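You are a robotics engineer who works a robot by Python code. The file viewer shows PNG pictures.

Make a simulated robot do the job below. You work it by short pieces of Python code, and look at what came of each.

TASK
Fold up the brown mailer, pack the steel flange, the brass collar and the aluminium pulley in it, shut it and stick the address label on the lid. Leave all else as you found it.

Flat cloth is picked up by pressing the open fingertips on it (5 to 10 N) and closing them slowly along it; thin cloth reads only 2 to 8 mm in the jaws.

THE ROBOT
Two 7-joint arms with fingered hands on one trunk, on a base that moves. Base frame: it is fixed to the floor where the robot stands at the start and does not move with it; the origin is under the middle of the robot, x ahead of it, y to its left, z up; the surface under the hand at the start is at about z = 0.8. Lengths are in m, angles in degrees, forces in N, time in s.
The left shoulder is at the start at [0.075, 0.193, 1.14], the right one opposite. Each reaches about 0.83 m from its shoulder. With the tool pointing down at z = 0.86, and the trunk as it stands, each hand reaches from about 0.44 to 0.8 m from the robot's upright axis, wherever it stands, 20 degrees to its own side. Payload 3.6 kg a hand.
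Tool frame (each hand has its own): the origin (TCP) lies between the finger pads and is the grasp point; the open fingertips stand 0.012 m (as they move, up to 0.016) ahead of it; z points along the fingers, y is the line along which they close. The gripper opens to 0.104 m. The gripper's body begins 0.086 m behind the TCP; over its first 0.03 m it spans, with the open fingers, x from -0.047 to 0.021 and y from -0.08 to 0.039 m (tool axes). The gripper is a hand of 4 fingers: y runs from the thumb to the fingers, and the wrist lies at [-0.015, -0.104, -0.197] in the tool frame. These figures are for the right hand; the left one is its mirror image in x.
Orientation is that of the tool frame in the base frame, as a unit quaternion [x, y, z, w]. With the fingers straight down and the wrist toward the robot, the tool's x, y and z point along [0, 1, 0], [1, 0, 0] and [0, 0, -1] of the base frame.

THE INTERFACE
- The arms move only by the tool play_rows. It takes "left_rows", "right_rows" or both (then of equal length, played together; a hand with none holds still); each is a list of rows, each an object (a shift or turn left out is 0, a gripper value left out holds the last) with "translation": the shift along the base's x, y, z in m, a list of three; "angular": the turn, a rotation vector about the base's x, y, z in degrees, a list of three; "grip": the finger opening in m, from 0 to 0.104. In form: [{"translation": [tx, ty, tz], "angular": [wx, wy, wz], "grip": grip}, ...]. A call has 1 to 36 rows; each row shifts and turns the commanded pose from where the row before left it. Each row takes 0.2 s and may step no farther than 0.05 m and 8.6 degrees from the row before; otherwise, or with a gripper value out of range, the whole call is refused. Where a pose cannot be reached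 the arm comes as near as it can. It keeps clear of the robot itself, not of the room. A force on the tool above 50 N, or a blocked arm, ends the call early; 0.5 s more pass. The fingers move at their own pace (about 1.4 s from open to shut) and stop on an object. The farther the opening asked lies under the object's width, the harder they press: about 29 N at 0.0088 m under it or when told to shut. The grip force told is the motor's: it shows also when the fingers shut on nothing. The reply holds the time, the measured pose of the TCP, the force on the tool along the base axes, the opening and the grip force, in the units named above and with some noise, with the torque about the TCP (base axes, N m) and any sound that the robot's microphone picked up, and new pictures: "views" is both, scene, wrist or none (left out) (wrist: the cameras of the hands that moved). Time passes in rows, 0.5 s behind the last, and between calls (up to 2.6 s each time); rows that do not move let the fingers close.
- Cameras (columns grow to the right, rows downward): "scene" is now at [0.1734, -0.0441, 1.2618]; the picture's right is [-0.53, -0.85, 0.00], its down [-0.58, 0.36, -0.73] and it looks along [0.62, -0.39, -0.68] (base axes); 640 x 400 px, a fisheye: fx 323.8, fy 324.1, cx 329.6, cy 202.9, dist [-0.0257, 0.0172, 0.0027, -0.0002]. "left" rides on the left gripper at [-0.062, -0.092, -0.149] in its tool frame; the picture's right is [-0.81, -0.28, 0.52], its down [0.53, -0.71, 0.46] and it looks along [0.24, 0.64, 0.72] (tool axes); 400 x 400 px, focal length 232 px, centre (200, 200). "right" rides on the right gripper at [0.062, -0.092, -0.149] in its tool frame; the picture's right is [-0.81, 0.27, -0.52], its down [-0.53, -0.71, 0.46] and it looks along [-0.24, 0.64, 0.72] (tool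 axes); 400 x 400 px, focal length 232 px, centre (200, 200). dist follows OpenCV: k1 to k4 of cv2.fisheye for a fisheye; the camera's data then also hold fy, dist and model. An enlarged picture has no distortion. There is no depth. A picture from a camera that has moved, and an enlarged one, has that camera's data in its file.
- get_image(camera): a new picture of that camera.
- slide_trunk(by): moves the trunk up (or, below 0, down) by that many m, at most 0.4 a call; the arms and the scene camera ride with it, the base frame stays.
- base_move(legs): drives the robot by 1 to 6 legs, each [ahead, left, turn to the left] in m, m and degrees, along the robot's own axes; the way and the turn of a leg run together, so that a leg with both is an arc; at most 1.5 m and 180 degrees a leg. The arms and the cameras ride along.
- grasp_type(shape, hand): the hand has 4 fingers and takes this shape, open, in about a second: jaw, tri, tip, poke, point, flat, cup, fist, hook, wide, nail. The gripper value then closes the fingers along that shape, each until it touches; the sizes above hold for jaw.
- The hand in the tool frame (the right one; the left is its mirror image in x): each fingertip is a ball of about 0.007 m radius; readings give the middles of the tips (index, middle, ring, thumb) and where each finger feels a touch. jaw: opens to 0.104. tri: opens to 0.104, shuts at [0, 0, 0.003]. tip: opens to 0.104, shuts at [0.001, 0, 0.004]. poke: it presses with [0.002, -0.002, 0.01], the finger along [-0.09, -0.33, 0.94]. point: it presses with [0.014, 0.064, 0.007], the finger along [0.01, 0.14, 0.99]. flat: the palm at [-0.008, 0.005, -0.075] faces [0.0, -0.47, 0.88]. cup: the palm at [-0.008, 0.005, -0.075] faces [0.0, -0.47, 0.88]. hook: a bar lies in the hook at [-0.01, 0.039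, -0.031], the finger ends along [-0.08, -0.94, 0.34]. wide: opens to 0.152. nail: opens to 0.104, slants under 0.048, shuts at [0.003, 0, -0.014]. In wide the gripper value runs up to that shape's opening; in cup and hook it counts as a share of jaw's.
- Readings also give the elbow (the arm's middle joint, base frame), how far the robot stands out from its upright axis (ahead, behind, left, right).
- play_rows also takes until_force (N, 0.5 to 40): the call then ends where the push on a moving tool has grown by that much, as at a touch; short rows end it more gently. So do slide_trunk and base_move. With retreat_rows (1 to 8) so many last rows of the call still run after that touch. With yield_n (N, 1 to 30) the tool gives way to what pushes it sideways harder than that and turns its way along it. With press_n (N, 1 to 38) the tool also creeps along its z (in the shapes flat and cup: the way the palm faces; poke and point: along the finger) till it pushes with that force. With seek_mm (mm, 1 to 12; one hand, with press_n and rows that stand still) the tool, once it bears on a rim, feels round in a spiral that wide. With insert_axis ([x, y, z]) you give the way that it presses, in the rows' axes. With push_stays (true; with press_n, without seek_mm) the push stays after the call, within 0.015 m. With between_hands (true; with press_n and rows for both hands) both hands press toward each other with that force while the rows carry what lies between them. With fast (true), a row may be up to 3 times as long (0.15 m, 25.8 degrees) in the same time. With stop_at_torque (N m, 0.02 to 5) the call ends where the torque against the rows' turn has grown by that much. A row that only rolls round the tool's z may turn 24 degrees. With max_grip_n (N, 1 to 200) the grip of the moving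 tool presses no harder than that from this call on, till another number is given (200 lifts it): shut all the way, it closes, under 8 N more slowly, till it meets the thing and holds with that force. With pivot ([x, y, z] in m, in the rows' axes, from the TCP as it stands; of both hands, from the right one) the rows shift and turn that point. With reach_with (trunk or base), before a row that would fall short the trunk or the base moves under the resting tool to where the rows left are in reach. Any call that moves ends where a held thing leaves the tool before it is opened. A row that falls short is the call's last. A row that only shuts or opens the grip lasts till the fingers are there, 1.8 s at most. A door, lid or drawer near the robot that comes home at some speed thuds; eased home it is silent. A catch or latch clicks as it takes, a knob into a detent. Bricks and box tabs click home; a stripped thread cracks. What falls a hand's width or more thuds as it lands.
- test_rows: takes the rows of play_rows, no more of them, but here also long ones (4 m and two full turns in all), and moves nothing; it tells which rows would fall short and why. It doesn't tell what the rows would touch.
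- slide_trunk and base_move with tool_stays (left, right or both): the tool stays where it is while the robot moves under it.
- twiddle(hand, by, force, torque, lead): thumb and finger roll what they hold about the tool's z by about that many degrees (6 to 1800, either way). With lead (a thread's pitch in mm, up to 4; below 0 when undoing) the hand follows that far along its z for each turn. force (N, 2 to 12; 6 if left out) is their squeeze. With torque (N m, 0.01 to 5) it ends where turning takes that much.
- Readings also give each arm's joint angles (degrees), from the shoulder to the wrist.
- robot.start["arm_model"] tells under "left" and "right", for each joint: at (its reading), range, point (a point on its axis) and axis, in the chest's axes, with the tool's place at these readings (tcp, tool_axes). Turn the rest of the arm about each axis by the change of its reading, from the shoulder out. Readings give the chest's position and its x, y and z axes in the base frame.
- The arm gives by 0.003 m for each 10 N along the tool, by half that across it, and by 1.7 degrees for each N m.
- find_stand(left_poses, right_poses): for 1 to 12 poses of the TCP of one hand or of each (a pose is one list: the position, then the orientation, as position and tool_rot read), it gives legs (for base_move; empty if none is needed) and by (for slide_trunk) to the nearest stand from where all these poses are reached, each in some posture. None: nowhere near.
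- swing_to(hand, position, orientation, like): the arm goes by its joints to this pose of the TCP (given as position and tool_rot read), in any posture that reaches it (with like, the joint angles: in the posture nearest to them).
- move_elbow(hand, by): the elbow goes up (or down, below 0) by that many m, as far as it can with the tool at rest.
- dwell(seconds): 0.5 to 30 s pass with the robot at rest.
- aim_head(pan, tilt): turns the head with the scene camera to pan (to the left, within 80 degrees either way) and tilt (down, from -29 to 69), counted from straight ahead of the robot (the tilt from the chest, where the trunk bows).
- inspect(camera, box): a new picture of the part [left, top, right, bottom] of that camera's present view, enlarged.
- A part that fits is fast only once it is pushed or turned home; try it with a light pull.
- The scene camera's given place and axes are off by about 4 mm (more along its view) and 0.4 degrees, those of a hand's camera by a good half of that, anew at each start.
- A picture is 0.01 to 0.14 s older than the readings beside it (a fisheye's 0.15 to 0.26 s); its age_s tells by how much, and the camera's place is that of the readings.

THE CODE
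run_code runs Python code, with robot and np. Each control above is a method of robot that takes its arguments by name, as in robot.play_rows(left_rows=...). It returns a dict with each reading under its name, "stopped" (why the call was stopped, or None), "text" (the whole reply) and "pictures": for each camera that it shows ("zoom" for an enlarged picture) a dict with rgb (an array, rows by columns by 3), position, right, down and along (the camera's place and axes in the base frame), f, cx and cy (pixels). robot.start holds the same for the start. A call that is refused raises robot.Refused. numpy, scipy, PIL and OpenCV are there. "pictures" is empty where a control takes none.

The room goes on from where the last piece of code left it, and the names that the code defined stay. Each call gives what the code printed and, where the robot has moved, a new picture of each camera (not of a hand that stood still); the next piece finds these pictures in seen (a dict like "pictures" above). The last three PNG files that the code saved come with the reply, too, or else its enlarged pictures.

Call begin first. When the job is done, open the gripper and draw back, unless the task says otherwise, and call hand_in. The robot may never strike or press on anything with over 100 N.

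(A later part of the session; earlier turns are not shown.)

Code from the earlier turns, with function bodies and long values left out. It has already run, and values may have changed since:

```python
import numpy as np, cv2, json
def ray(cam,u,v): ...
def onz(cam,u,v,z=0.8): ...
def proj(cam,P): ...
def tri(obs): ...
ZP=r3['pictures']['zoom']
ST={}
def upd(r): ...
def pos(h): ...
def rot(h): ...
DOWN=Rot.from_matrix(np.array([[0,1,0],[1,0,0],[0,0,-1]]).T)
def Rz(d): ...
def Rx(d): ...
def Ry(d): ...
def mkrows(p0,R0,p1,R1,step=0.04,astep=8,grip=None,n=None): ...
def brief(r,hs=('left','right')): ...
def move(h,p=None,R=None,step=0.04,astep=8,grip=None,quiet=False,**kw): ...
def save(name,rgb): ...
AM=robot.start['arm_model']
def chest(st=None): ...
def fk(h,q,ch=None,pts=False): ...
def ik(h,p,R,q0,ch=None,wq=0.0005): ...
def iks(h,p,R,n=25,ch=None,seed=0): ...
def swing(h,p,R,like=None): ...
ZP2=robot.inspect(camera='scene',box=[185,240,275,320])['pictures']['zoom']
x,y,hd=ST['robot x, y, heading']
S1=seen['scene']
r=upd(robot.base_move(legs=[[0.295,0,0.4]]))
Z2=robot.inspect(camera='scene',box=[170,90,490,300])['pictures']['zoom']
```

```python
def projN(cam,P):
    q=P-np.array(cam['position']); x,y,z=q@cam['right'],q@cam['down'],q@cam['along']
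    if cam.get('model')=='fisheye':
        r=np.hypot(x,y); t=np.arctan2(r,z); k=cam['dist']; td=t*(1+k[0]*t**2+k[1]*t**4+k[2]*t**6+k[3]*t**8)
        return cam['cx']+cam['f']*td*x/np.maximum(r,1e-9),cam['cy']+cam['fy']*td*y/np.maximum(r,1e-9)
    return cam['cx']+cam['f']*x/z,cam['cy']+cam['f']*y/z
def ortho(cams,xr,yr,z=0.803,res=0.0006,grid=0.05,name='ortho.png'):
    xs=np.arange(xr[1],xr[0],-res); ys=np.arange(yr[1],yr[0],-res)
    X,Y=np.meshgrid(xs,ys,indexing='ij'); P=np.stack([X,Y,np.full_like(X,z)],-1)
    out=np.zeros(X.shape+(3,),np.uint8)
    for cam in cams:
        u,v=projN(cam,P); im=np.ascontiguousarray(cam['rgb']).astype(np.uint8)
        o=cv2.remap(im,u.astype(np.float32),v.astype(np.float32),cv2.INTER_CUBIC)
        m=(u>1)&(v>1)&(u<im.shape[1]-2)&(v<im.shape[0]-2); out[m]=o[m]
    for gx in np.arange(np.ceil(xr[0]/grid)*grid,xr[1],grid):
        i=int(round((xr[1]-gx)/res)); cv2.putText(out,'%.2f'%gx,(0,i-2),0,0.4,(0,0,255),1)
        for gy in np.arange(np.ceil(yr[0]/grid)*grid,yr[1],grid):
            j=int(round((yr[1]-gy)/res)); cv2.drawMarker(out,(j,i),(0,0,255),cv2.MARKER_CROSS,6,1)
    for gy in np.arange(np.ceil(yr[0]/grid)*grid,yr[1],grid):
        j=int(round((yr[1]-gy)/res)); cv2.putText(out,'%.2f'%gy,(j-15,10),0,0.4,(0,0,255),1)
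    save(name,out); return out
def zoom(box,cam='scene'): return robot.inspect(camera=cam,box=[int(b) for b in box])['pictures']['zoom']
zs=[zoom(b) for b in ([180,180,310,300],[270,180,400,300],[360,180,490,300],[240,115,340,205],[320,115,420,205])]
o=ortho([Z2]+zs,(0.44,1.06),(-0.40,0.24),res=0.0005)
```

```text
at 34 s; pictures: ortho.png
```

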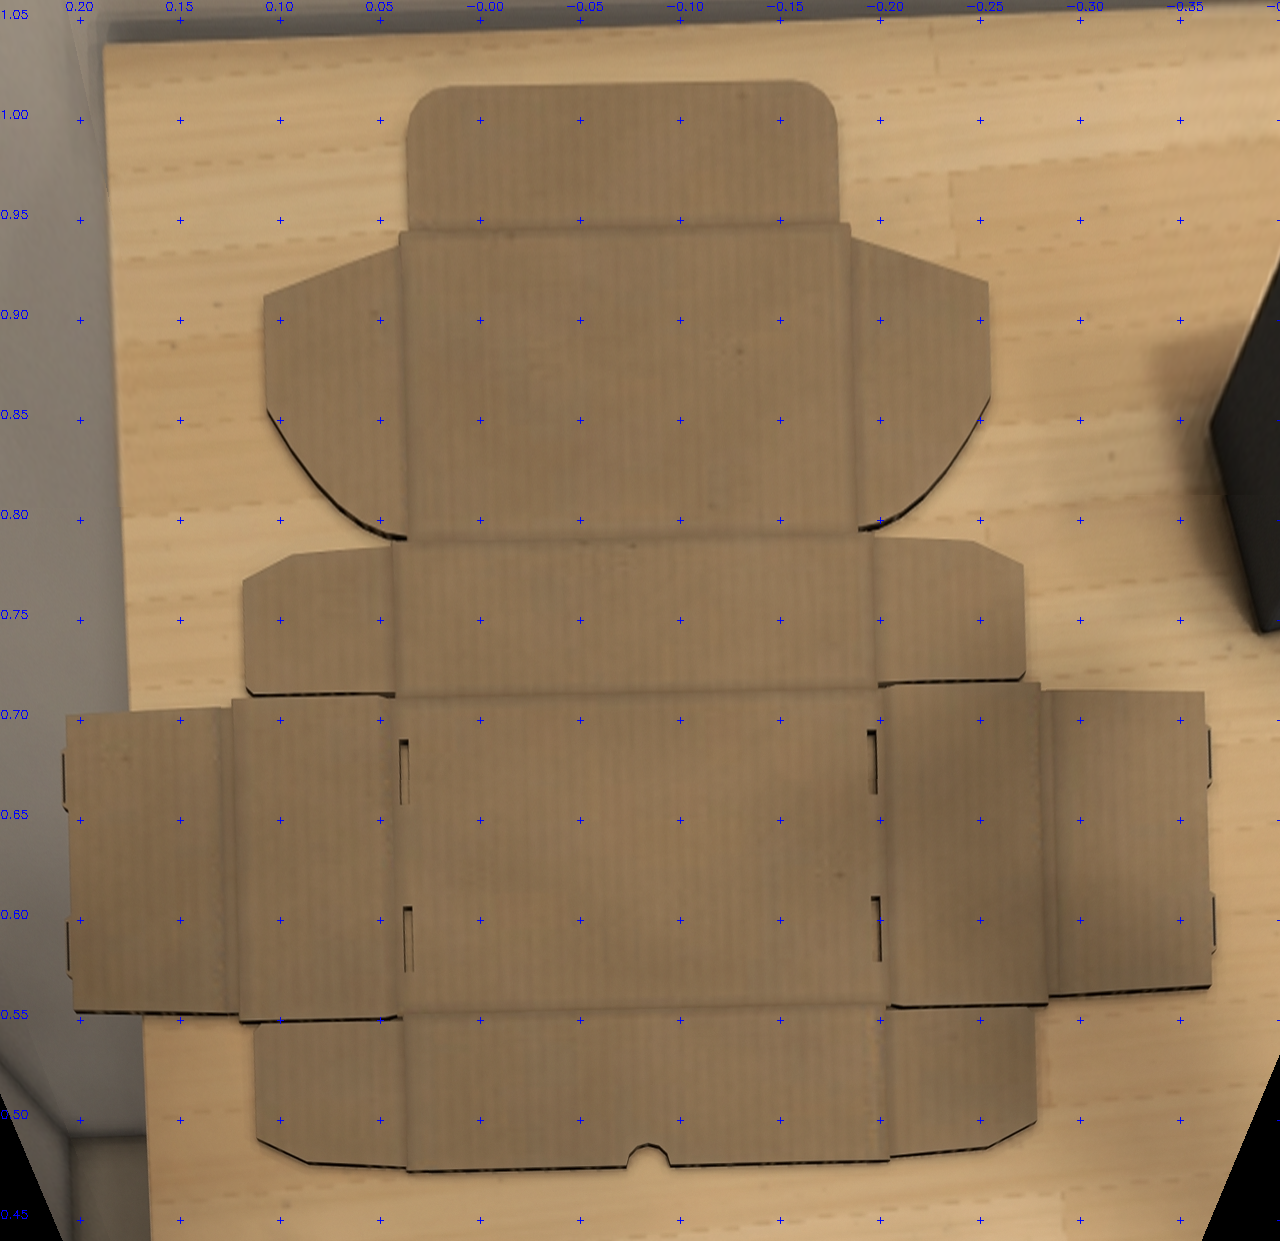

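```python
move('right',[0.52,-0.17,1.03],Rz(70)*DOWN)
def shape(h,s):
    r=upd(robot.grasp_type(shape=s,hand=h)); print(s,r[h+'_grip_width'],r[h+'_fingertips']); return r
def grip(h,w,n=1,**kw):
    r=upd(robot.play_rows(**{h+'_rows':[{'grip':w}]*n},**kw)); return r
def zoomat(P,half=60,cam='scene'):
    c=robot.get_image(camera=cam)['pictures'][cam]; u,v=proj(c,P); H,W=c['rgb'].shape[:2]
    u=np.clip(u,half,W-half); v=np.clip(v,half,H-half)
    return zoom([u-half,v-half,u+half,v+half],cam)
ims=[]
for s,w in (('nail',0.04),('nail',0.0),('poke',None),('point',None),('flat',None),('jaw',0.0)):
    shape('right',s)
    if w is not None: r=grip('right',w); print(w,r['right_grip_width'],r['right_fingertips'])
    ims.append(cv2.resize(zoomat(pos('right')+[0,0,0.04],80)['rgb'],(480,480)))
save('shapes.png',np.vstack([np.hstack(ims[:3]),np.hstack(ims[3:])]))
```

```text
right p [ 0.5212 -0.1677  1.03  ] F [-0.5, 0.5, -0.9] w 0.1037 gF 0.1 J [102.8, 38.7, -48.8, 97.3, 90.3, -85.9, -16.7]
  >> right joints allow a turn about the tool's z of: [210.0, -130.0]
   err [0.0012 0.0023 0.    ] 0.4
nail 0.0989 [[0.0, 0.0579, 0.003], [-0.0088, -0.0036, -0.0424], [-0.0254, -0.0068, -0.0515], [0.0004, -0.0592, 0.0026]]
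0.04 0.0399 [[0.0013, 0.0255, -0.0142], [-0.0088, -0.0033, -0.0472], [-0.0253, -0.0065, -0.0547], [0.0013, -0.0274, -0.0151]]
nail 0.0898 [[-0.0002, 0.056, 0.0016], [-0.0088, -0.0033, -0.0472], [-0.0253, -0.0065, -0.0547], [-0.0001, -0.058, 0.0021]]
0.0 0.0 [[0.0035, 0.0046, -0.0134], [-0.0088, -0.0033, -0.0472], [-0.0253, -0.0065, -0.0547], [0.0019, -0.0071, -0.0147]]
poke 0.0 [[0.0022, 0.0048, 0.0045], [-0.0095, -0.0036, -0.0415], [-0.0248, -0.0072, -0.0521], [0.0108, 0.0001, -0.0393]]
point 0.0 [[0.0139, 0.0654, -0.0009], [-0.0086, -0.0077, -0.0524], [-0.0251, -0.0099, -0.0583], [0.0184, 0.0337, -0.0258]]
flat 0.0961 [[0.0113, 0.093, -0.0222], [-0.011, 0.0982, -0.0127], [-0.032, 0.0889, -0.0159], [0.0405, 0.0572, -0.0476]]
jaw 0.0979 [[0.0059, 0.0598, 0.0019], [-0.011, 0.0635, 0.0033], [-0.0275, 0.0664, -0.0023], [0.0078, -0.0517, 0.0041]]
0.0 0.021 [[0.0062, 0.0356, 0.0082], [-0.0101, -0.0049, -0.0014], [-0.0271, 0.0241, -0.0005], [0.0041, 0.0217, -0.01]]
at 56 s; pictures: scene, right, shapes.png
```

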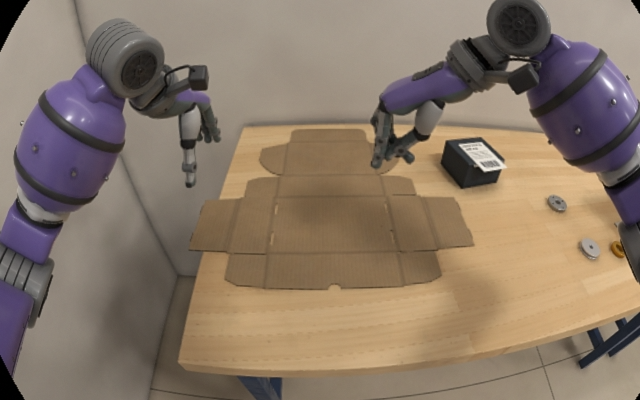

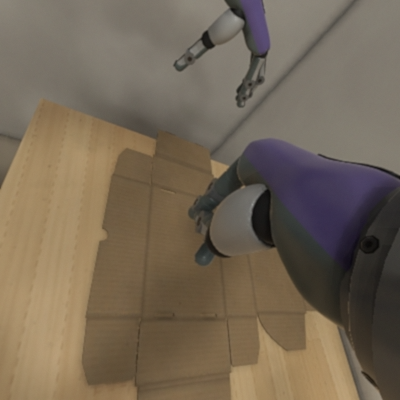

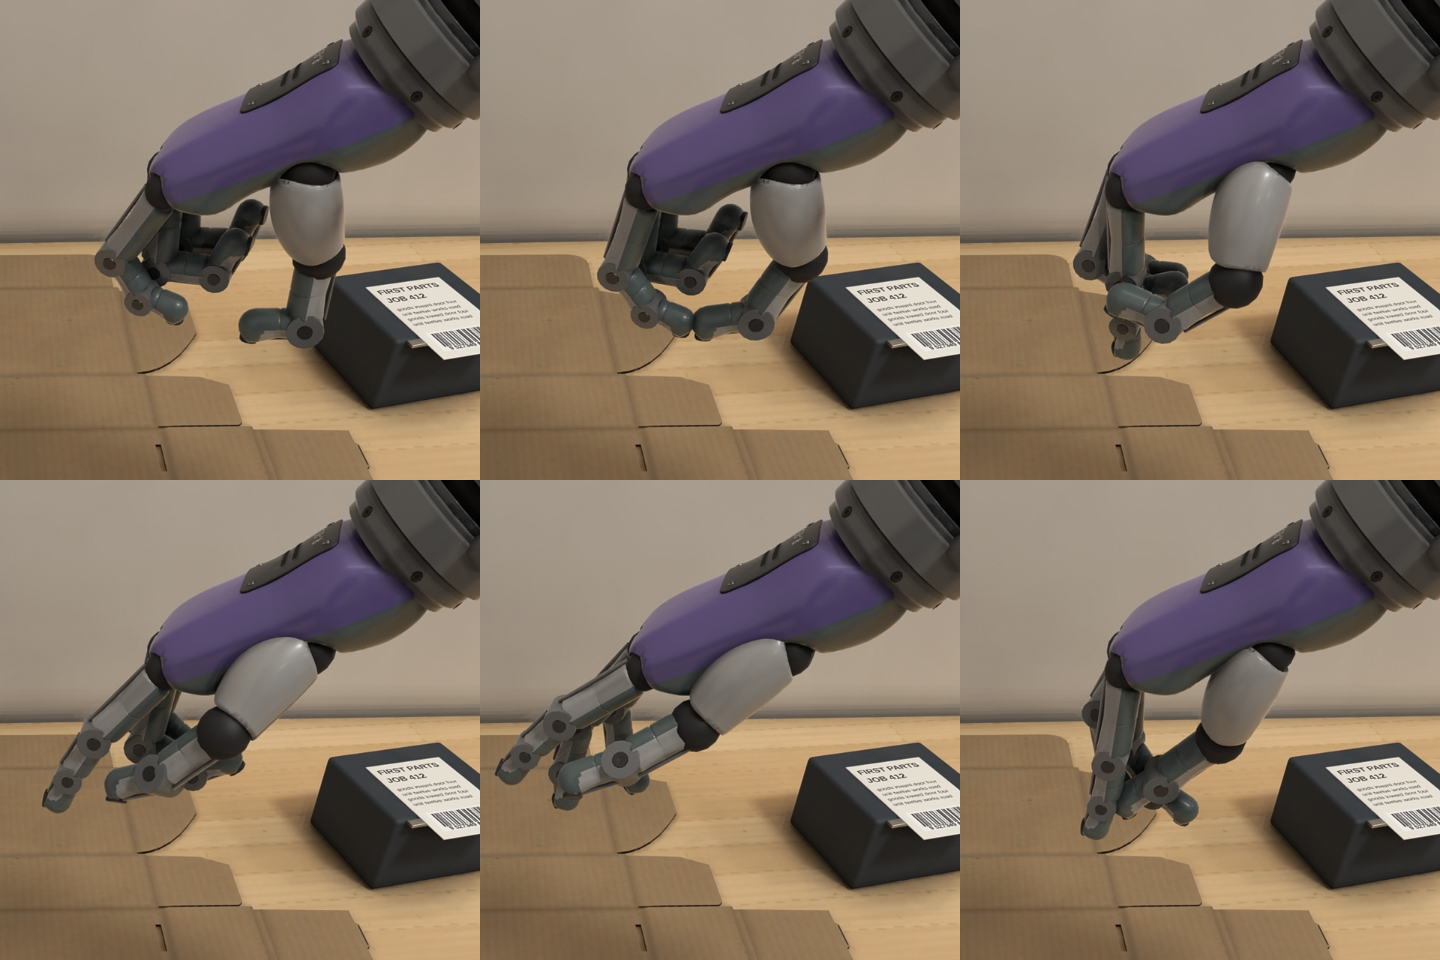

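```python
r=grip('right',0.104,2); print(r['right_fingertips'])
shape('right','nail'); upd(robot.dwell(seconds=1))
ims=[]
move('right',[0.45,-0.10,1.20],Rz(90)*DOWN)
a=upd(robot.aim_head(pan=0,tilt=10))
NZ=[]
for w in (0.047,0.03,0.015,0.0):
    r=grip('right',w); upd(robot.dwell(seconds=0.5)); print(w,ST['right_grip_width'],ST['right_fingertips'])
    z=zoomat(pos('right')+[0,0,0.025],65); NZ.append((z,pos('right'),rot('right'),ST['right_fingertips']))
    ims.append(z['rgb'])
save('shapes.png',np.vstack([np.hstack(ims[:2]),np.hstack(ims[2:])]))
```

```text
[[0.0054, 0.0568, 0.0031], [-0.011, 0.0592, 0.0047], [-0.0282, 0.0609, 0.0007], [-0.0001, -0.0591, 0.0019]]
nail 0.1039 [[0.0003, 0.0576, 0.0016], [-0.0087, -0.0026, -0.0462], [-0.0259, -0.0088, -0.049], [0.0005, -0.0599, 0.0016]]
right p [ 0.4486 -0.1015  1.201 ] F [0.3, -0.3, 0.2] w 0.1039 gF 0.1 J [124.3, 23.6, -44.6, 87.3, 106.8, -101.9, -15.7]
  >> right joints allow a turn about the tool's z of: [150.0, -60.0]
   err [-0.0014 -0.0015  0.001 ] 0.1
0.047 0.0466 [[0.0013, 0.0304, -0.0137], [-0.0094, -0.0034, -0.0472], [-0.0244, -0.0069, -0.0563], [0.001, -0.0317, -0.0142]]
0.03 0.0296 [[0.0019, 0.0218, -0.0143], [-0.0094, -0.0034, -0.0472], [-0.0245, -0.0069, -0.0548], [0.0022, -0.0227, -0.0151]]
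0.015 0.0142 [[0.0031, 0.0146, -0.0133], [-0.0094, -0.0034, -0.0472], [-0.0252, -0.0069, -0.0559], [0.0035, -0.0155, -0.0155]]
0.0 0.0002 [[0.0043, 0.003, -0.014], [-0.0087, -0.0037, -0.0521], [-0.0241, -0.0071, -0.0613], [0.0019, -0.0081, -0.015]]
at 72 s; pictures: scene, right, shapes.png
```

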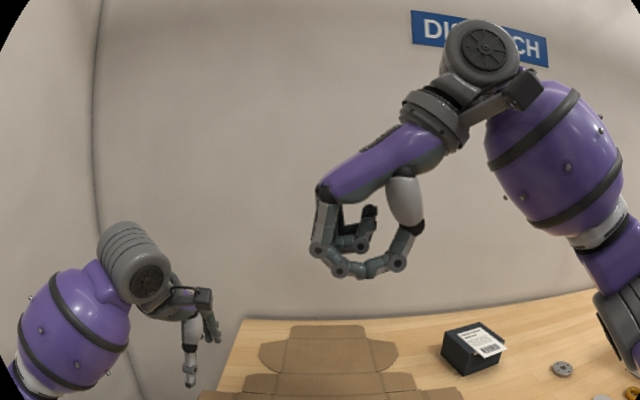

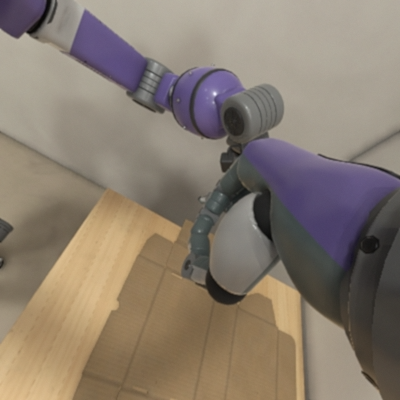

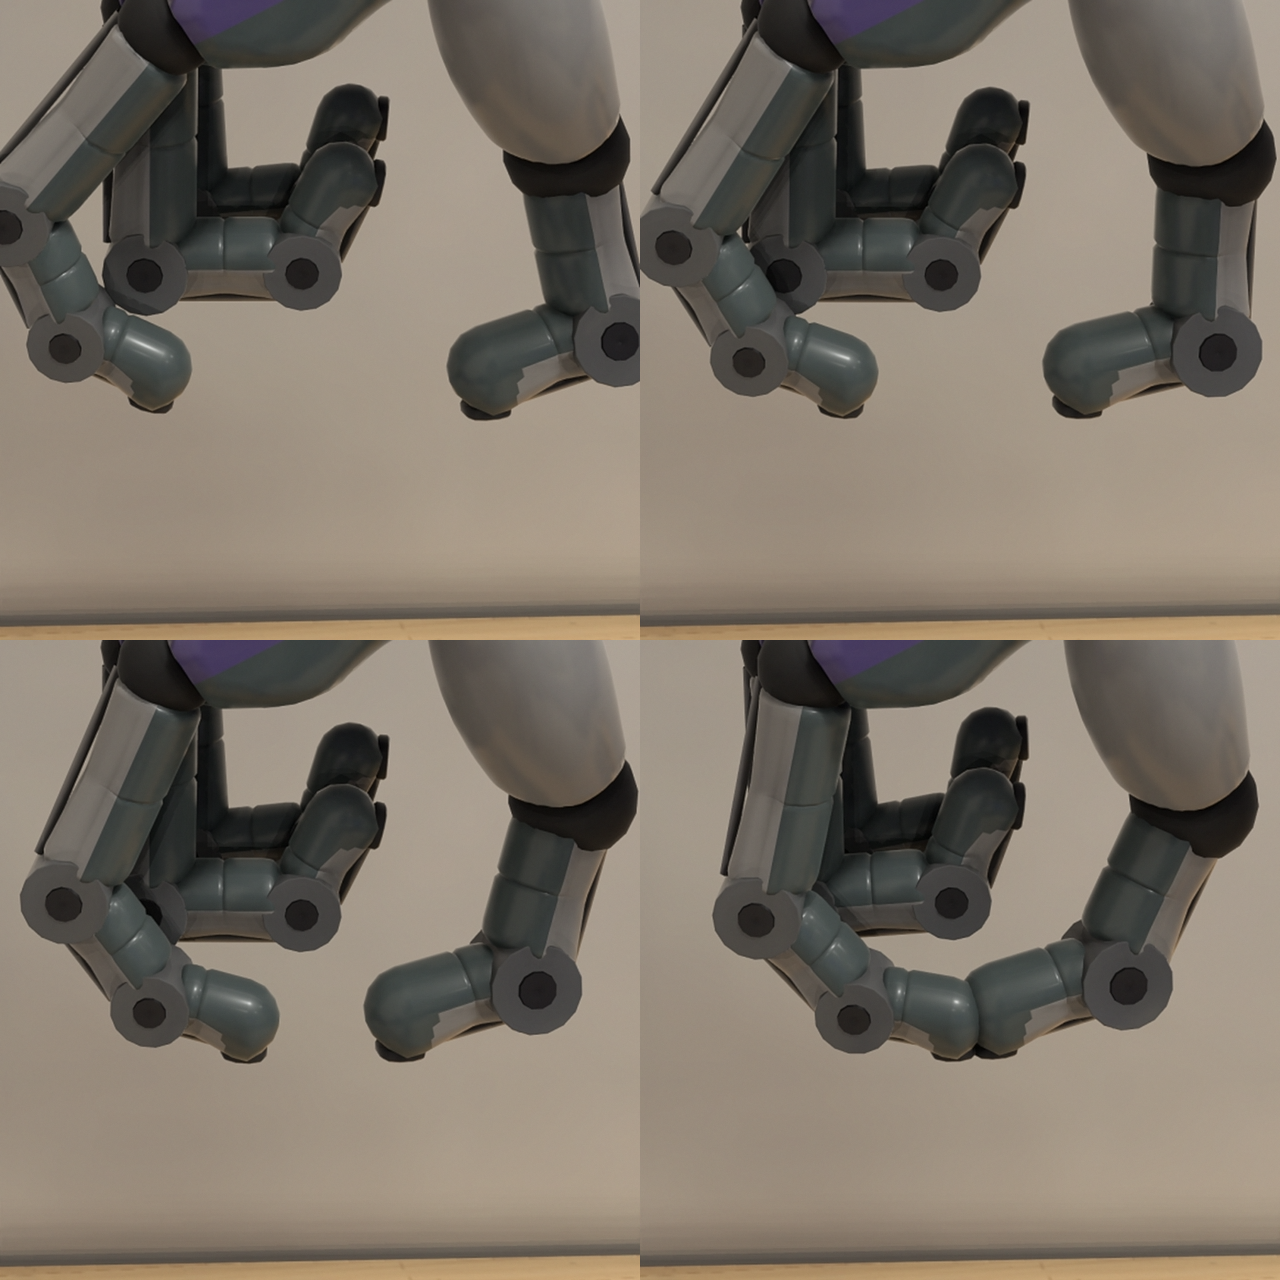

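```python
shape('right','jaw'); upd(robot.dwell(seconds=0.7))
a=upd(robot.aim_head(pan=0,tilt=50))
move('right',[0.634,-0.08,0.9],Rz(60)*DOWN)
S=robot.get_image(camera='scene')['pictures']['scene']
o=ortho([S],(0.25,0.55),(-0.45,0.24),z=0.8,res=0.0007)
move('right',[0.634,-0.08,0.83])
r=move('right',[0.634,-0.08,0.80],step=0.002,until_force=3)
print(r['text'])
```

```text
jaw 0.0951 [[0.0043, 0.0502, 0.0048], [-0.0104, 0.0504, 0.0058], [-0.027, 0.0525, 0.0022], [0.0012, -0.0549, 0.003]]
right p [ 0.6344 -0.0802  0.8996] F [0.3, 0.2, -0.1] w 0.0973 gF 0.1 J [100.1, 17.6, -59.8, 65.0, 75.3, -67.4, -22.0]
  >> right joints allow a turn about the tool's z of: [130.0, -30.0]
   err [ 0.0004 -0.0002 -0.0004] 0.3
right p [ 0.6342 -0.079   0.8296] F [0.6, -0.1, 0.3] w 0.0973 gF 0.1 J [93.9, 16.3, -60.4, 61.3, 73.1, -61.3, -26.4]
  >> right joints allow a turn about the tool's z of: [130.0, -30.0]
   err [ 0.0002  0.001  -0.0004] 0.0
right p [ 0.6337 -0.079   0.8152] F [-0.3, -0.7, 1.2] w 0.0973 gF 0.1 J [92.5, 15.8, -60.3, 59.7, 72.9, -59.7, -28.2]
STOPPED stopped in row 11 (right hand): the force on the tool changed by as much as was asked; the commanded pose now lies on the row's line, as far along as the tool got
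  >> right_touch: [-, [-0.0084, 0.0612, 0.0116], -, -]
  >> right joints allow a turn about the tool's z of: [130.0, -30.0]
  >> stopped in row 11 (right hand): the force on the tool changed by as much as was asked; the commanded pose now lies on the row's line, as far along as the tool got
   err [-0.0003  0.001   0.0152] 0.1
t: 83.9
left_position: [0.5721, 0.1208, 1.006]
left_tool_rot: [0.705, 0.709, 0.0, 0.0]
left_contact_force: [0.2, -0.5, -0.6]
left_torque: [0.02, -0.01, 0.01]
left_grip_width: 0.1037
left_grip_force: 0.1
left_shape: jaw
left_fingertips: [[-0.0063, 0.0575, 0.0032], [0.0118, 0.0584, 0.0043], [0.0279, 0.0601, -0.0002], [0.0006, -0.0594, 0.0018]]
left_joint angles: [90.2, 38.5, -35.6, 106.4, 44.9, -100.9, 38.6]
left_elbow: [0.3009, 0.2961, 1.0346]
right_position: [0.6337, -0.079, 0.8152]
right_tool_rot: [0.257, 0.967, 0.0, 0.002]
right_contact_force: [-0.3, -0.7, 1.2]
right_torque: [0.06, -0.04, -0.02]
right_grip_width: 0.0973
right_grip_force: 0.1
right_shape: jaw
right_fingertips: [[0.0057, 0.0582, 0.0033], [-0.0114, 0.0591, 0.0039], [-0.0269, 0.0599, -0.0002], [-0.0005, -0.0589, 0.0012]]
right_touch: [-, [-0.0084, 0.0612, 0.0116], -, -]
right_joint angles: [92.5, 15.8, -60.3, 59.7, 72.9, -59.7, -28.2]
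right_elbow: [0.3485, -0.329, 1.0092]
right joints allow a turn about the tool's z of: [130.0, -30.0]
trunk travel left (down, up): [-0.374, 0.162]
robot x, y, heading: [-0.0027, -0.0779, 0.4]
stands out: [0.708, 0.267, 0.452, 0.332]
chest position: [0.0506, -0.0769, 1.1504]
chest axes: [[0.8647, 0.0034, -0.5023], [-0.0039, 1.0, 0.0], [0.5023, 0.002, 0.8647]]
head pan, tilt: [-0.1, 50.0]
stopped in row 11 (right hand): the force on the tool changed by as much as was asked; the commanded pose now lies on the row's line, as far along as the tool got
at 84 s; pictures: scene, right, ortho.png
```

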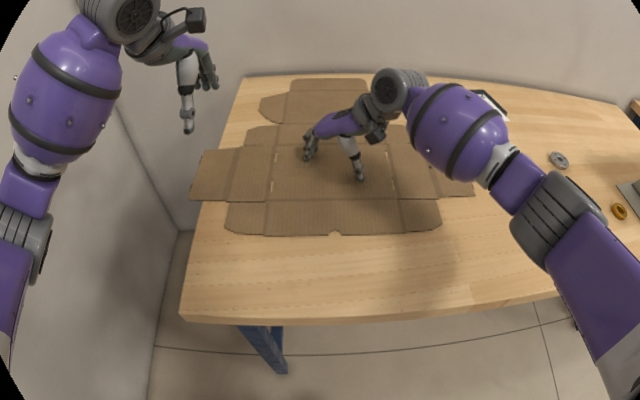

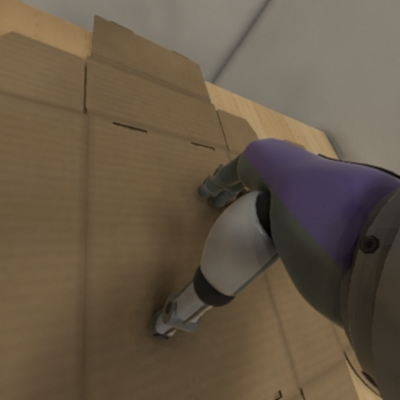

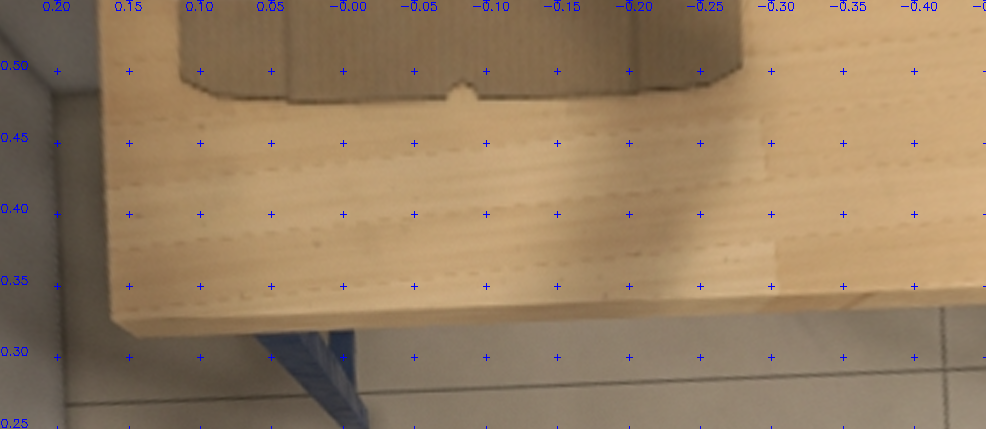

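```python
rows=[{}]*3+[{'translation':[-0.185/16,0,0]}]*16
print(robot.test_rows(right_rows=rows)['text'])
r=upd(robot.play_rows(right_rows=rows,press_n=7)); brief(r,['right'])
```

```text
every row is in reach
right fingertips at the last pose, as now bent (base frame): [[0.472, -0.027, 0.811], [0.488, -0.035, 0.81], [0.502, -0.042, 0.814], [0.419, -0.131, 0.813]]
right p [ 0.4519 -0.0803  0.8132] F [3.0, 0.1, 7.9] w 0.0964 gF 0.0 J [75.8, 35.9, -61.8, 114.1, 52.8, -64.1, 6.7]
  >> right_touch: [-, [-0.0086, 0.0619, 0.011], -, -]
  >> right joints allow a turn about the tool's z of: [80.0, -180.0]
at 91 s; pictures: scene, right
```

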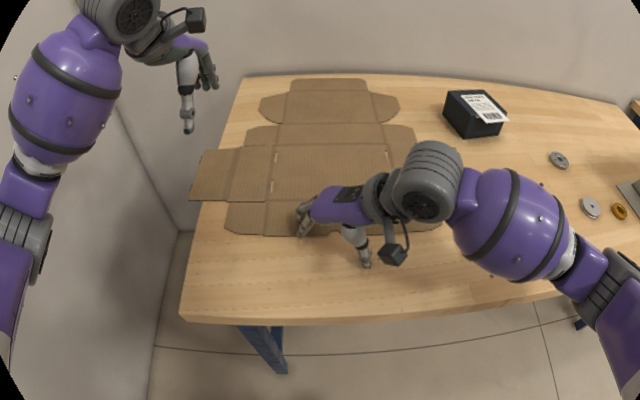

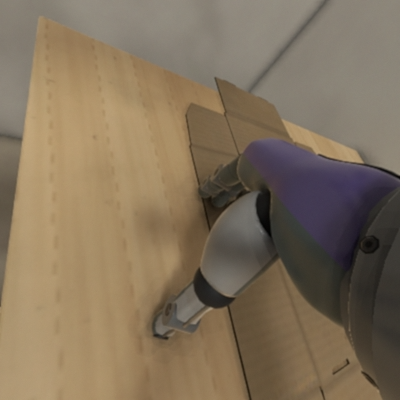

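```python
move('right',pos('right')+[0,0,0.06],quiet=True)
shape('right','flat'); upd(robot.dwell(seconds=1.5)); print(ST['right_fingertips'])
def tips(h): return pos(h)+rot(h).apply(np.array(ST[h+'_fingertips']))
def tcp_for(point,off,R): return np.array(point,float)-R.apply(np.array(off,float))
R=Rz(30)*DOWN
off=np.array(ST['right_fingertips'][1])
move('right',tcp_for([0.68,-0.08,0.84],off,R),R)
print(tips('right'))
r=move('right',pos('right')+[0,0,-0.04],step=0.002,until_force=3); print(tips('right'))
```

```text
flat 0.0001 [[0.0109, 0.0932, -0.0215], [-0.0101, 0.1034, -0.0163], [-0.0319, 0.0965, -0.0207], [0.046, 0.0541, -0.0465]]
[[0.0109, 0.0932, -0.0215], [-0.0108, 0.1064, -0.0198], [-0.0316, 0.0967, -0.024], [0.0406, 0.0574, -0.047]]
right p [ 0.5825 -0.1231  0.82  ] F [-0.1, 0.2, -0.1] w 0.0001 gF 0.0 J [81.8, 28.5, -57.3, 92.7, 43.3, -67.0, 22.5]
  >> right joints allow a turn about the tool's z of: [90.0, -90.0]
   err [ 0.      0.0007 -0.0002] 0.3
[[ 0.6576 -0.0667  0.8414]
 [ 0.6799 -0.0788  0.8397]
 [ 0.682  -0.1017  0.8438]
 [ 0.6117 -0.0592  0.867 ]]
right p [ 0.5839 -0.124   0.7885] F [0.4, 0.4, 2.0] w 0.0001 gF 0.1 J [78.7, 28.2, -58.0, 90.3, 41.0, -62.5, 21.6]
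STOPPED stopped in row 20 (right hand): the force on the tool changed by as much as was asked; the commanded pose now lies on the row's line, as far along as the tool got
  >> right_touch: [-, [-0.0106, 0.1077, -0.0151], -, -]
  >> right joints allow a turn about the tool's z of: [130.0, -90.0]
  >> stopped in row 20 (right hand): the force on the tool changed by as much as was asked; the commanded pose now lies on the row's line, as far along as the tool got
   err [ 0.0014 -0.0009  0.0085] 0.4
[[ 0.6595 -0.0656  0.8102]
 [ 0.6824 -0.0793  0.8091]
 [ 0.6833 -0.1029  0.8129]
 [ 0.613  -0.0603  0.8359]]
at 103 s; pictures: scene, right
```

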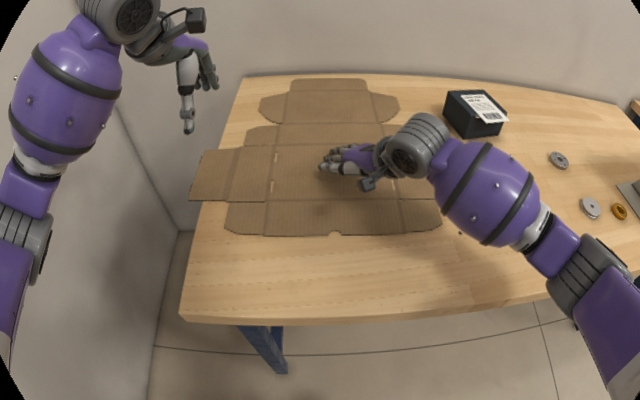

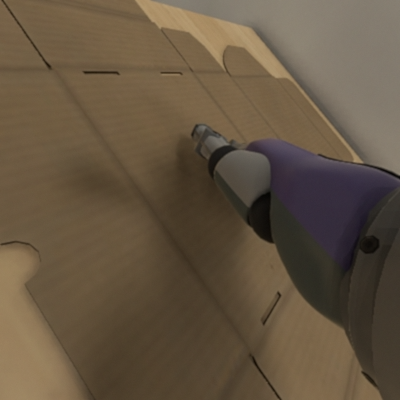

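```python
rows=[{}]*3+[{'translation':[-0.01,0,0]}]*5
r=upd(robot.play_rows(right_rows=rows,press_n=5,insert_axis=[0,0,-1])); brief(r,['right']); print(tips('right'))
```

```text
right p [ 0.5336 -0.1252  0.7851] F [1.5, 0.0, 4.9] w 0.0001 gF 0.1 J [73.2, 32.7, -57.8, 103.1, 35.7, -65.7, 28.4]
  >> right_touch: [[0.0116, 0.0955, -0.015], [-0.011, 0.107, -0.0168], -, -]
  >> right joints allow a turn about the tool's z of: [80.0, -130.0]
[[ 0.6103 -0.0686  0.8084]
 [ 0.6317 -0.0802  0.8071]
 [ 0.6328 -0.1044  0.8107]
 [ 0.5624 -0.0617  0.833 ]]
at 105 s; pictures: scene, right
```

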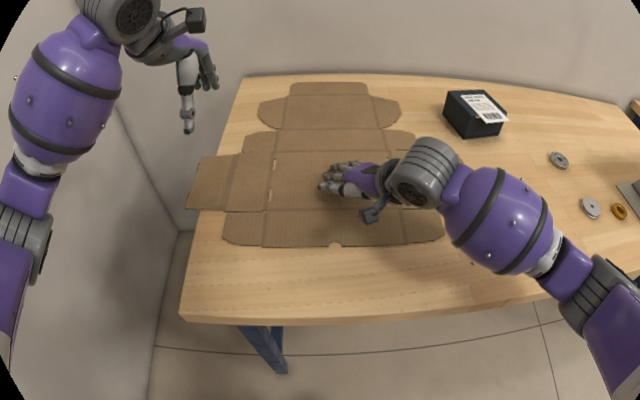

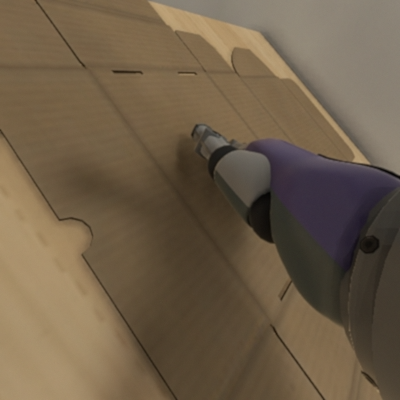

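```python
def img(cam='scene'): return robot.get_image(camera=cam)['pictures'][cam]
def topview(xr,yr,z=0.803,res=0.0007,name='ortho.png',nx=2,ny=2):
    S=img(); zs=[]
    xe=np.linspace(xr[0],xr[1],nx+1); ye=np.linspace(yr[0],yr[1],ny+1)
    for i in range(nx):
        for j in range(ny):
            uv=np.array([proj(S,[x,y,z]) for x in xe[i:i+2] for y in ye[j:j+2]])
            b=[max(0,uv[:,0].min()-4),max(0,uv[:,1].min()-4),min(640,uv[:,0].max()+4),min(400,uv[:,1].max()+4)]
            try: zs.append(zoom(b))
            except Exception as e: print(e)
    return ortho([S]+zs,xr,yr,z=z,res=res,name=name)
o=topview((0.28,1.05),(-0.42,0.25))
```

```text
at 105 s; pictures: ortho.png
```

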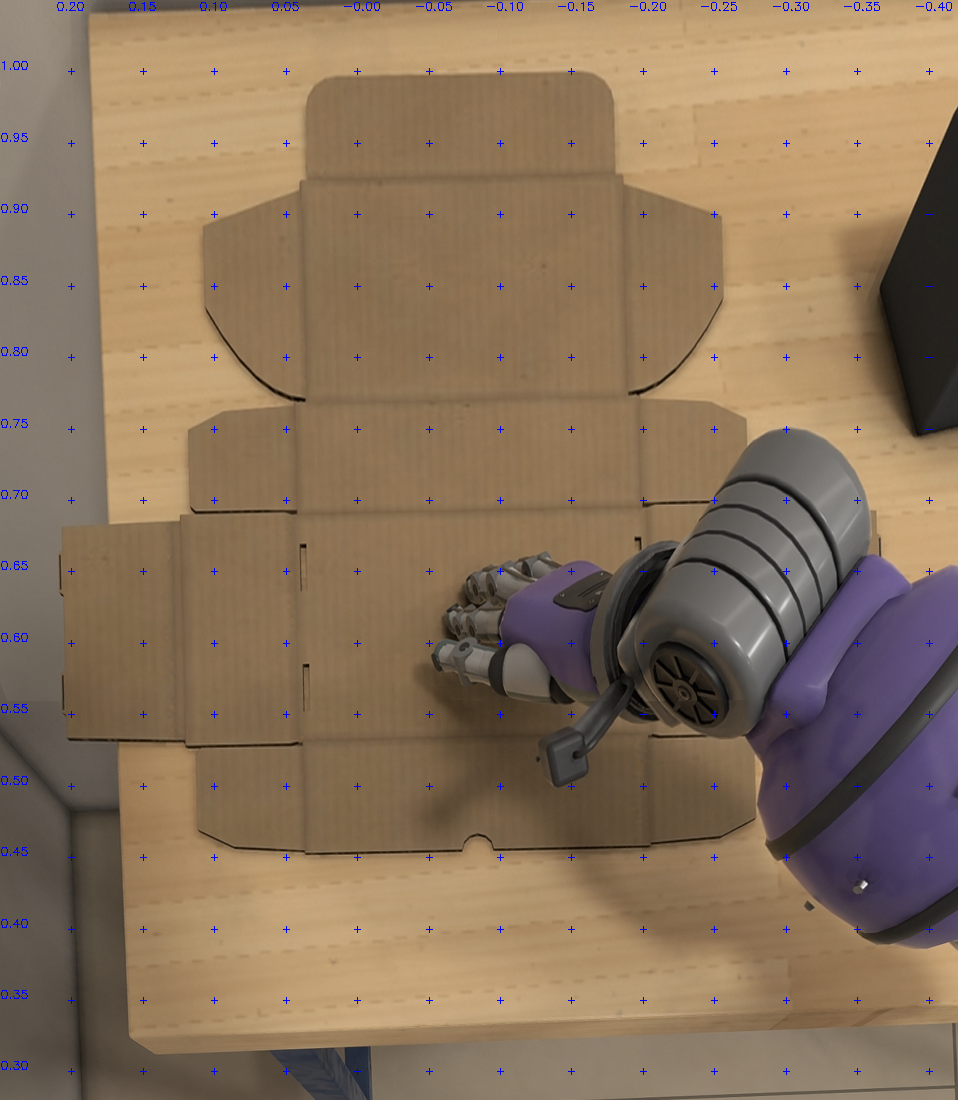

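```python
def notch():
    S=img(); return S
for i in range(3):
    rows=[{'translation':[-0.004,0,0]}]*4
    r=upd(robot.play_rows(right_rows=rows,press_n=5,insert_axis=[0,0,-1])); print(pos('right'),r['right_contact_force'],r.get('right_touch'))
o=topview((0.28,0.8),(-0.42,0.25),nx=1)
```

```text
[ 0.5183 -0.124   0.7843] [2.5, 0.5, 4.7] [None, [-0.0101, 0.107, -0.016], None, None]
[ 0.5037 -0.1226  0.7866] [2.0, -0.3, 6.6] [None, [-0.0101, 0.1055, -0.0151], None, None]
[ 0.4864 -0.1254  0.7859] [1.9, -0.5, 6.4] [None, [-0.0099, 0.1049, -0.0137], None, None]
at 109 s; pictures: scene, right, ortho.png
```

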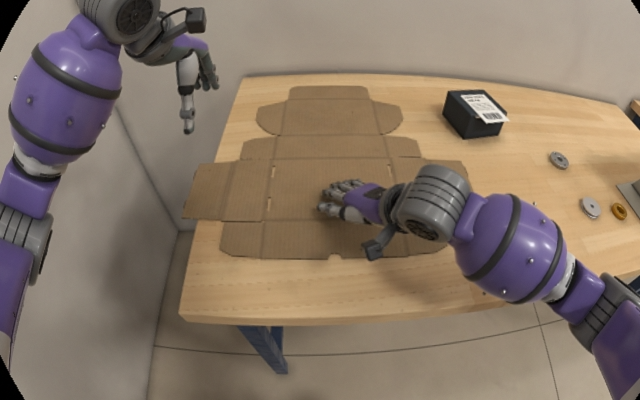

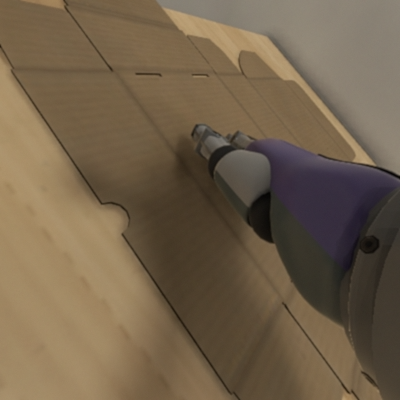

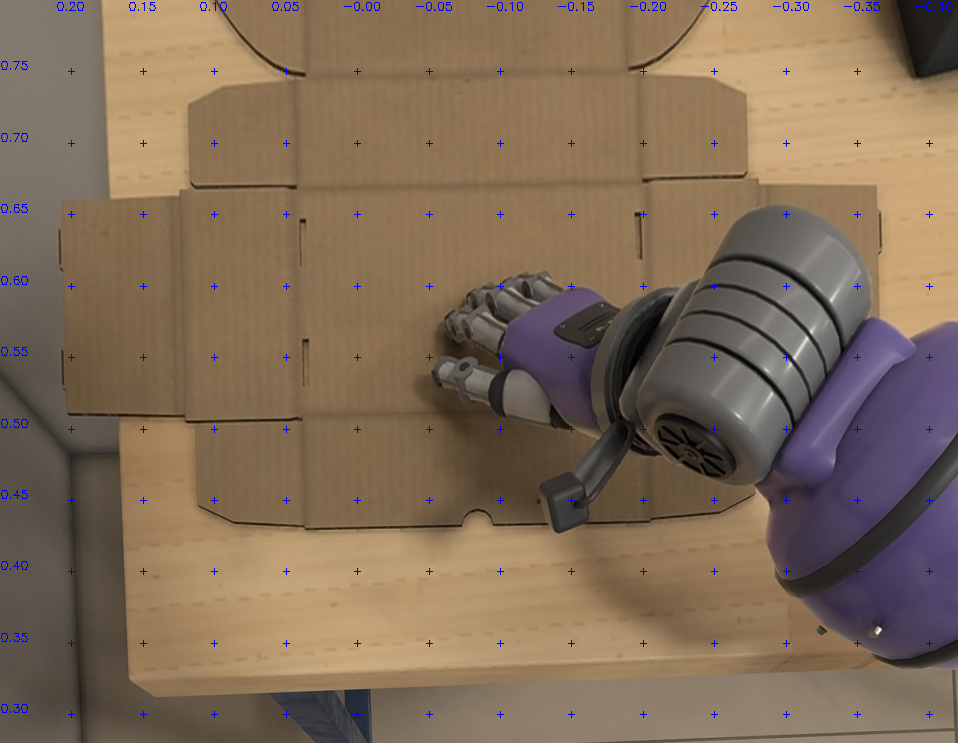

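```python
move('right',pos('right')+[0,0,0.05],quiet=True)
r=upd(robot.base_move(legs=[[-0.10,0,0]])); print(r['robot x, y, heading'])
FLAT_R=np.array([-0.0108,0.1064,-0.0198])
def drag(h,p0,p1,R,off,N=6,step=0.012):
    move(h,tcp_for([p0[0],p0[1],0.85],off,R),R,quiet=True)
    move(h,tcp_for([p0[0],p0[1],0.82],off,R),R,quiet=True)
    upd(robot.play_rows(**{h+'_rows':[{'translation':[0,0,-0.002]}]*10},until_force=2))
    d=np.array([p1[0]-p0[0],p1[1]-p0[1],0]); n=int(np.ceil(np.linalg.norm(d)/step))
    r=upd(robot.play_rows(**{h+'_rows':[{}]*2+[{'translation':(d/n).tolist()}]*n},press_n=N,insert_axis=[0,0,-1])); brief(r,[h])
    move(h,pos(h)+[0,0,0.04],quiet=True)
drag('right',(0.70,-0.08),(0.50,-0.08),Rz(30)*DOWN,FLAT_R)
o=topview((0.25,0.8),(-0.42,0.25),nx=1)
```

```text
[-0.1057, -0.0787, 0.2]
right p [ 0.4054 -0.1216  0.7838] F [2.2, -0.4, 7.7] w 0.0959 gF 0.0 J [65.4, 32.3, -52.3, 110.3, 29.6, -69.9, 29.0]
  >> right_touch: [-, [-0.0106, 0.1059, -0.0155], -, -]
  >> right joints allow a turn about the tool's z of: [100.0, -190.0]
at 121 s; pictures: scene, right, left, ortho.png
```

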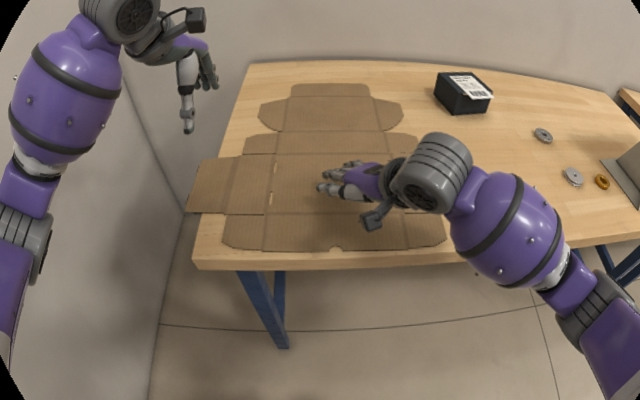

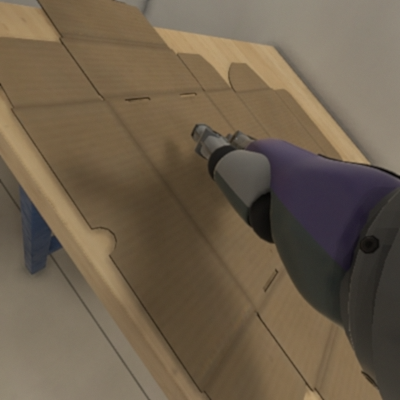

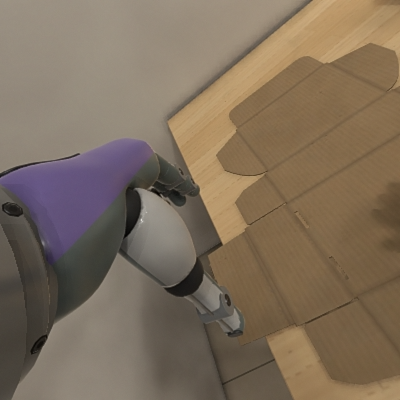

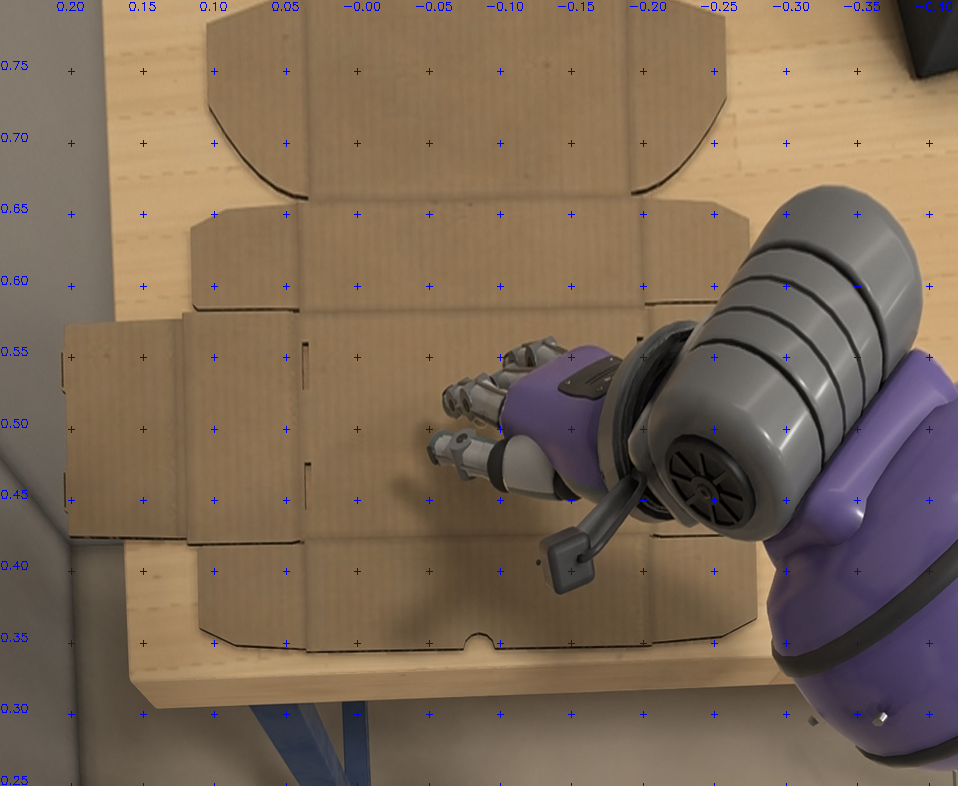

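```python
drag('right',(0.63,-0.08),(0.49,-0.08),Rz(30)*DOWN,FLAT_R)
move('right',pos('right')+[0.05,-0.15,0.08],quiet=True)
o=topview((0.25,0.8),(-0.42,0.25),nx=1)
```

```text
right p [ 0.3952 -0.1237  0.7836] F [2.1, 0.3, 7.0] w 0.0959 gF 0.0 J [63.4, 32.3, -50.5, 112.0, 29.6, -71.2, 27.8]
  >> right_touch: [-, [-0.0104, 0.1067, -0.0159], -, -]
  >> right joints allow a turn about the tool's z of: [100.0, -190.0]
at 131 s; pictures: scene, right, ortho.png
```

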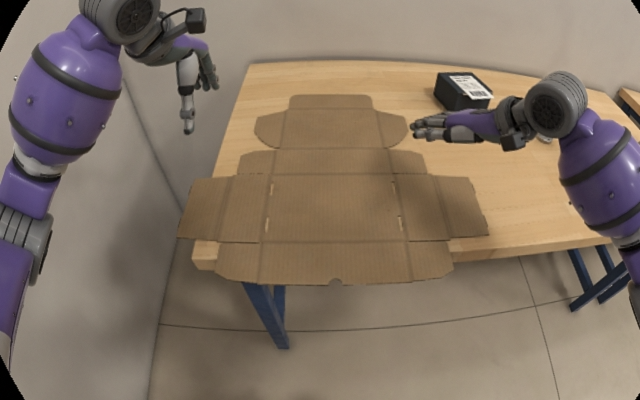

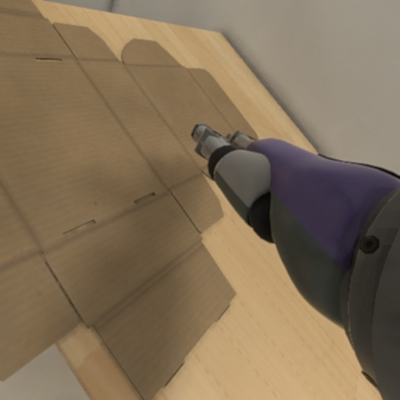

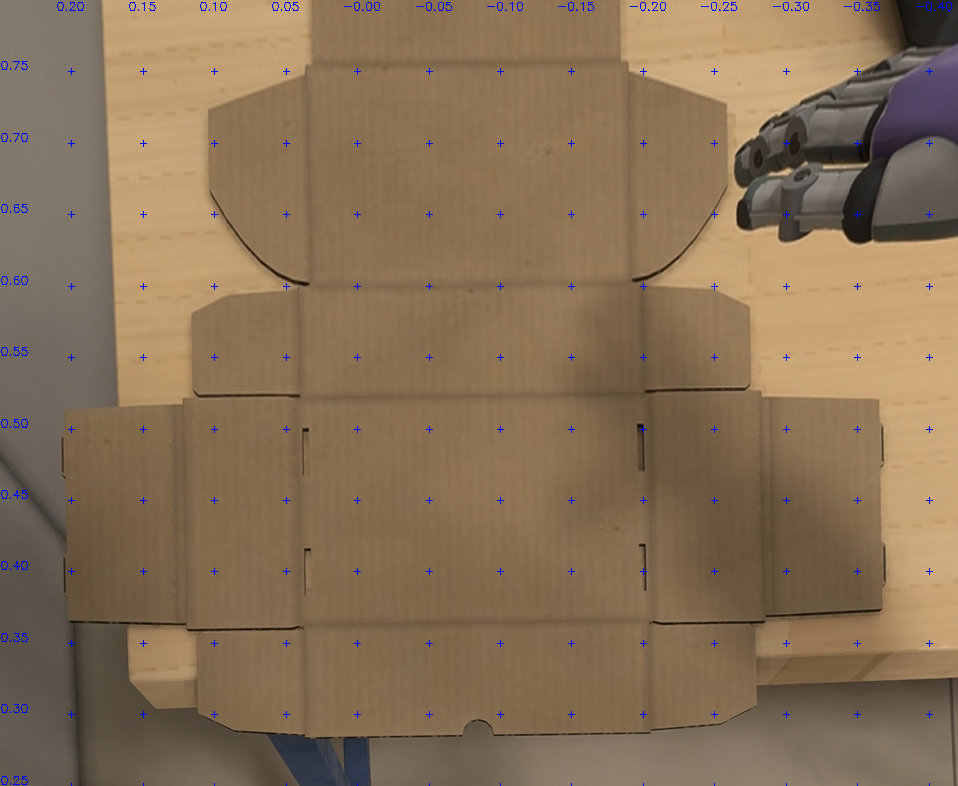

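```python
def ori(yaw=0,pitch=0,roll=0):
    # pitch>0: fingers swing forward; roll about the hand's horizontal heading
    return Rz(yaw)*Rx(roll)*Ry(-pitch)*DOWN
def mir(h,o): 
    o=np.array(o,float).copy()
    if h=='left': o[...,0]*=-1
    return o
POKE=np.array([0.0022,0.0048,0.0045]); POINT=np.array([0.0139,0.0654,-0.0009]); FLAT=FLAT_R.copy()
def chest_at(dx=0,dy=0,dz=0):
    c,C=chest(); return c+[dx,dy,dz],C
def chain(h,poses,q0,ch=None,show=True):
    rg=np.array(AM[h]['range']); q=np.array(q0,float); worst=999
    for i,(p,R) in enumerate(poses):
        q,e,ea=ik(h,p,R,q,ch); mg=np.min(np.minimum(q-rg[:,0],rg[:,1]-q)); P=fk(h,q,ch,True)[2]
        if show: print(i,q.round(0),'e %.4f %.1f mg %.0f'%(e,ea,mg),'elbow',P[3].round(2),'wrist',P[5].round(2))
    return q
def best(h,p,R,ch=None,n=16,k=3):
    o=iks(h,p,R,n,ch)
    for x in o[:k]: print(h,round(x[0]),x[1].round(0),'elbow',x[2].round(2))
    if not o: print(h,'no ik')
    return o
for dx in(-0.05,):
    ch=chest_at(dx)
    R=ori(75); best('right',tcp_for([0.455,-0.11,0.81],POKE,R),R,ch)
    for yaw in(-20,-35):
        R=ori(yaw,15); o=best('left',tcp_for([0.305,-0.02,0.775],mir('left',FLAT),R),R,ch)
        if o: chain('left',[(tcp_for(p,mir('left',FLAT),R),R) for p in([0.33,-0.02,0.85],[0.40,-0.02,0.86])],o[0][1],ch)
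```

```text
right 41 [107.  25. -92.  63. -70.  50. 131.] elbow [ 0.21 -0.37  1.07]
right 39 [104.  25. -84.  63. -76.  54. 133.] elbow [ 0.2  -0.37  1.06]
right 39 [ 85.  16. -42.  63.  70. -75. -49.] elbow [ 0.18 -0.33  0.98]
left 12 [  1.  -1. -10. 132.   7. -53. -16.] elbow [-0.21  0.11  0.85]
left 12 [  0.  -1. -10. 132.   7. -53. -17.] elbow [-0.21  0.1   0.85]
left 12 [  2.   6. -14. 132.   4. -52.  -7.] elbow [-0.21  0.14  0.85]
0 [ 12.   2. -13. 141.   5. -71.  -8.] e 0.0000 0.0 mg 3 elbow [-0.16  0.12  0.83] wrist [0.1  0.07 0.97]
1 [ 26.   1. -11. 131.   8. -75.  -7.] e 0.0000 0.0 mg 13 elbow [-0.08  0.12  0.83] wrist [0.17 0.07 0.98]
left 15 [  7.  -2.   3. 129.  33. -65. -42.] elbow [-0.18  0.11  0.84]
left 15 [  7.  -5.   5. 129.  33. -67. -45.] elbow [-0.18  0.09  0.84]
left 15 [ 15.  40. -26. 129.  20. -43.   9.] elbow [-0.12  0.31  0.89]
0 [ 17.   6.  -1. 137.  30. -77. -25.] e 0.0000 0.0 mg 7 elbow [-0.13  0.15  0.83] wrist [0.13 0.13 0.97]
1 [ 31.   8.  -3. 126.  31. -78. -21.] e 0.0000 0.0 mg 18 elbow [-0.05  0.16  0.83] wrist [0.2  0.13 0.98]
at 131 s; pictures: none, as the robot has not moved
```

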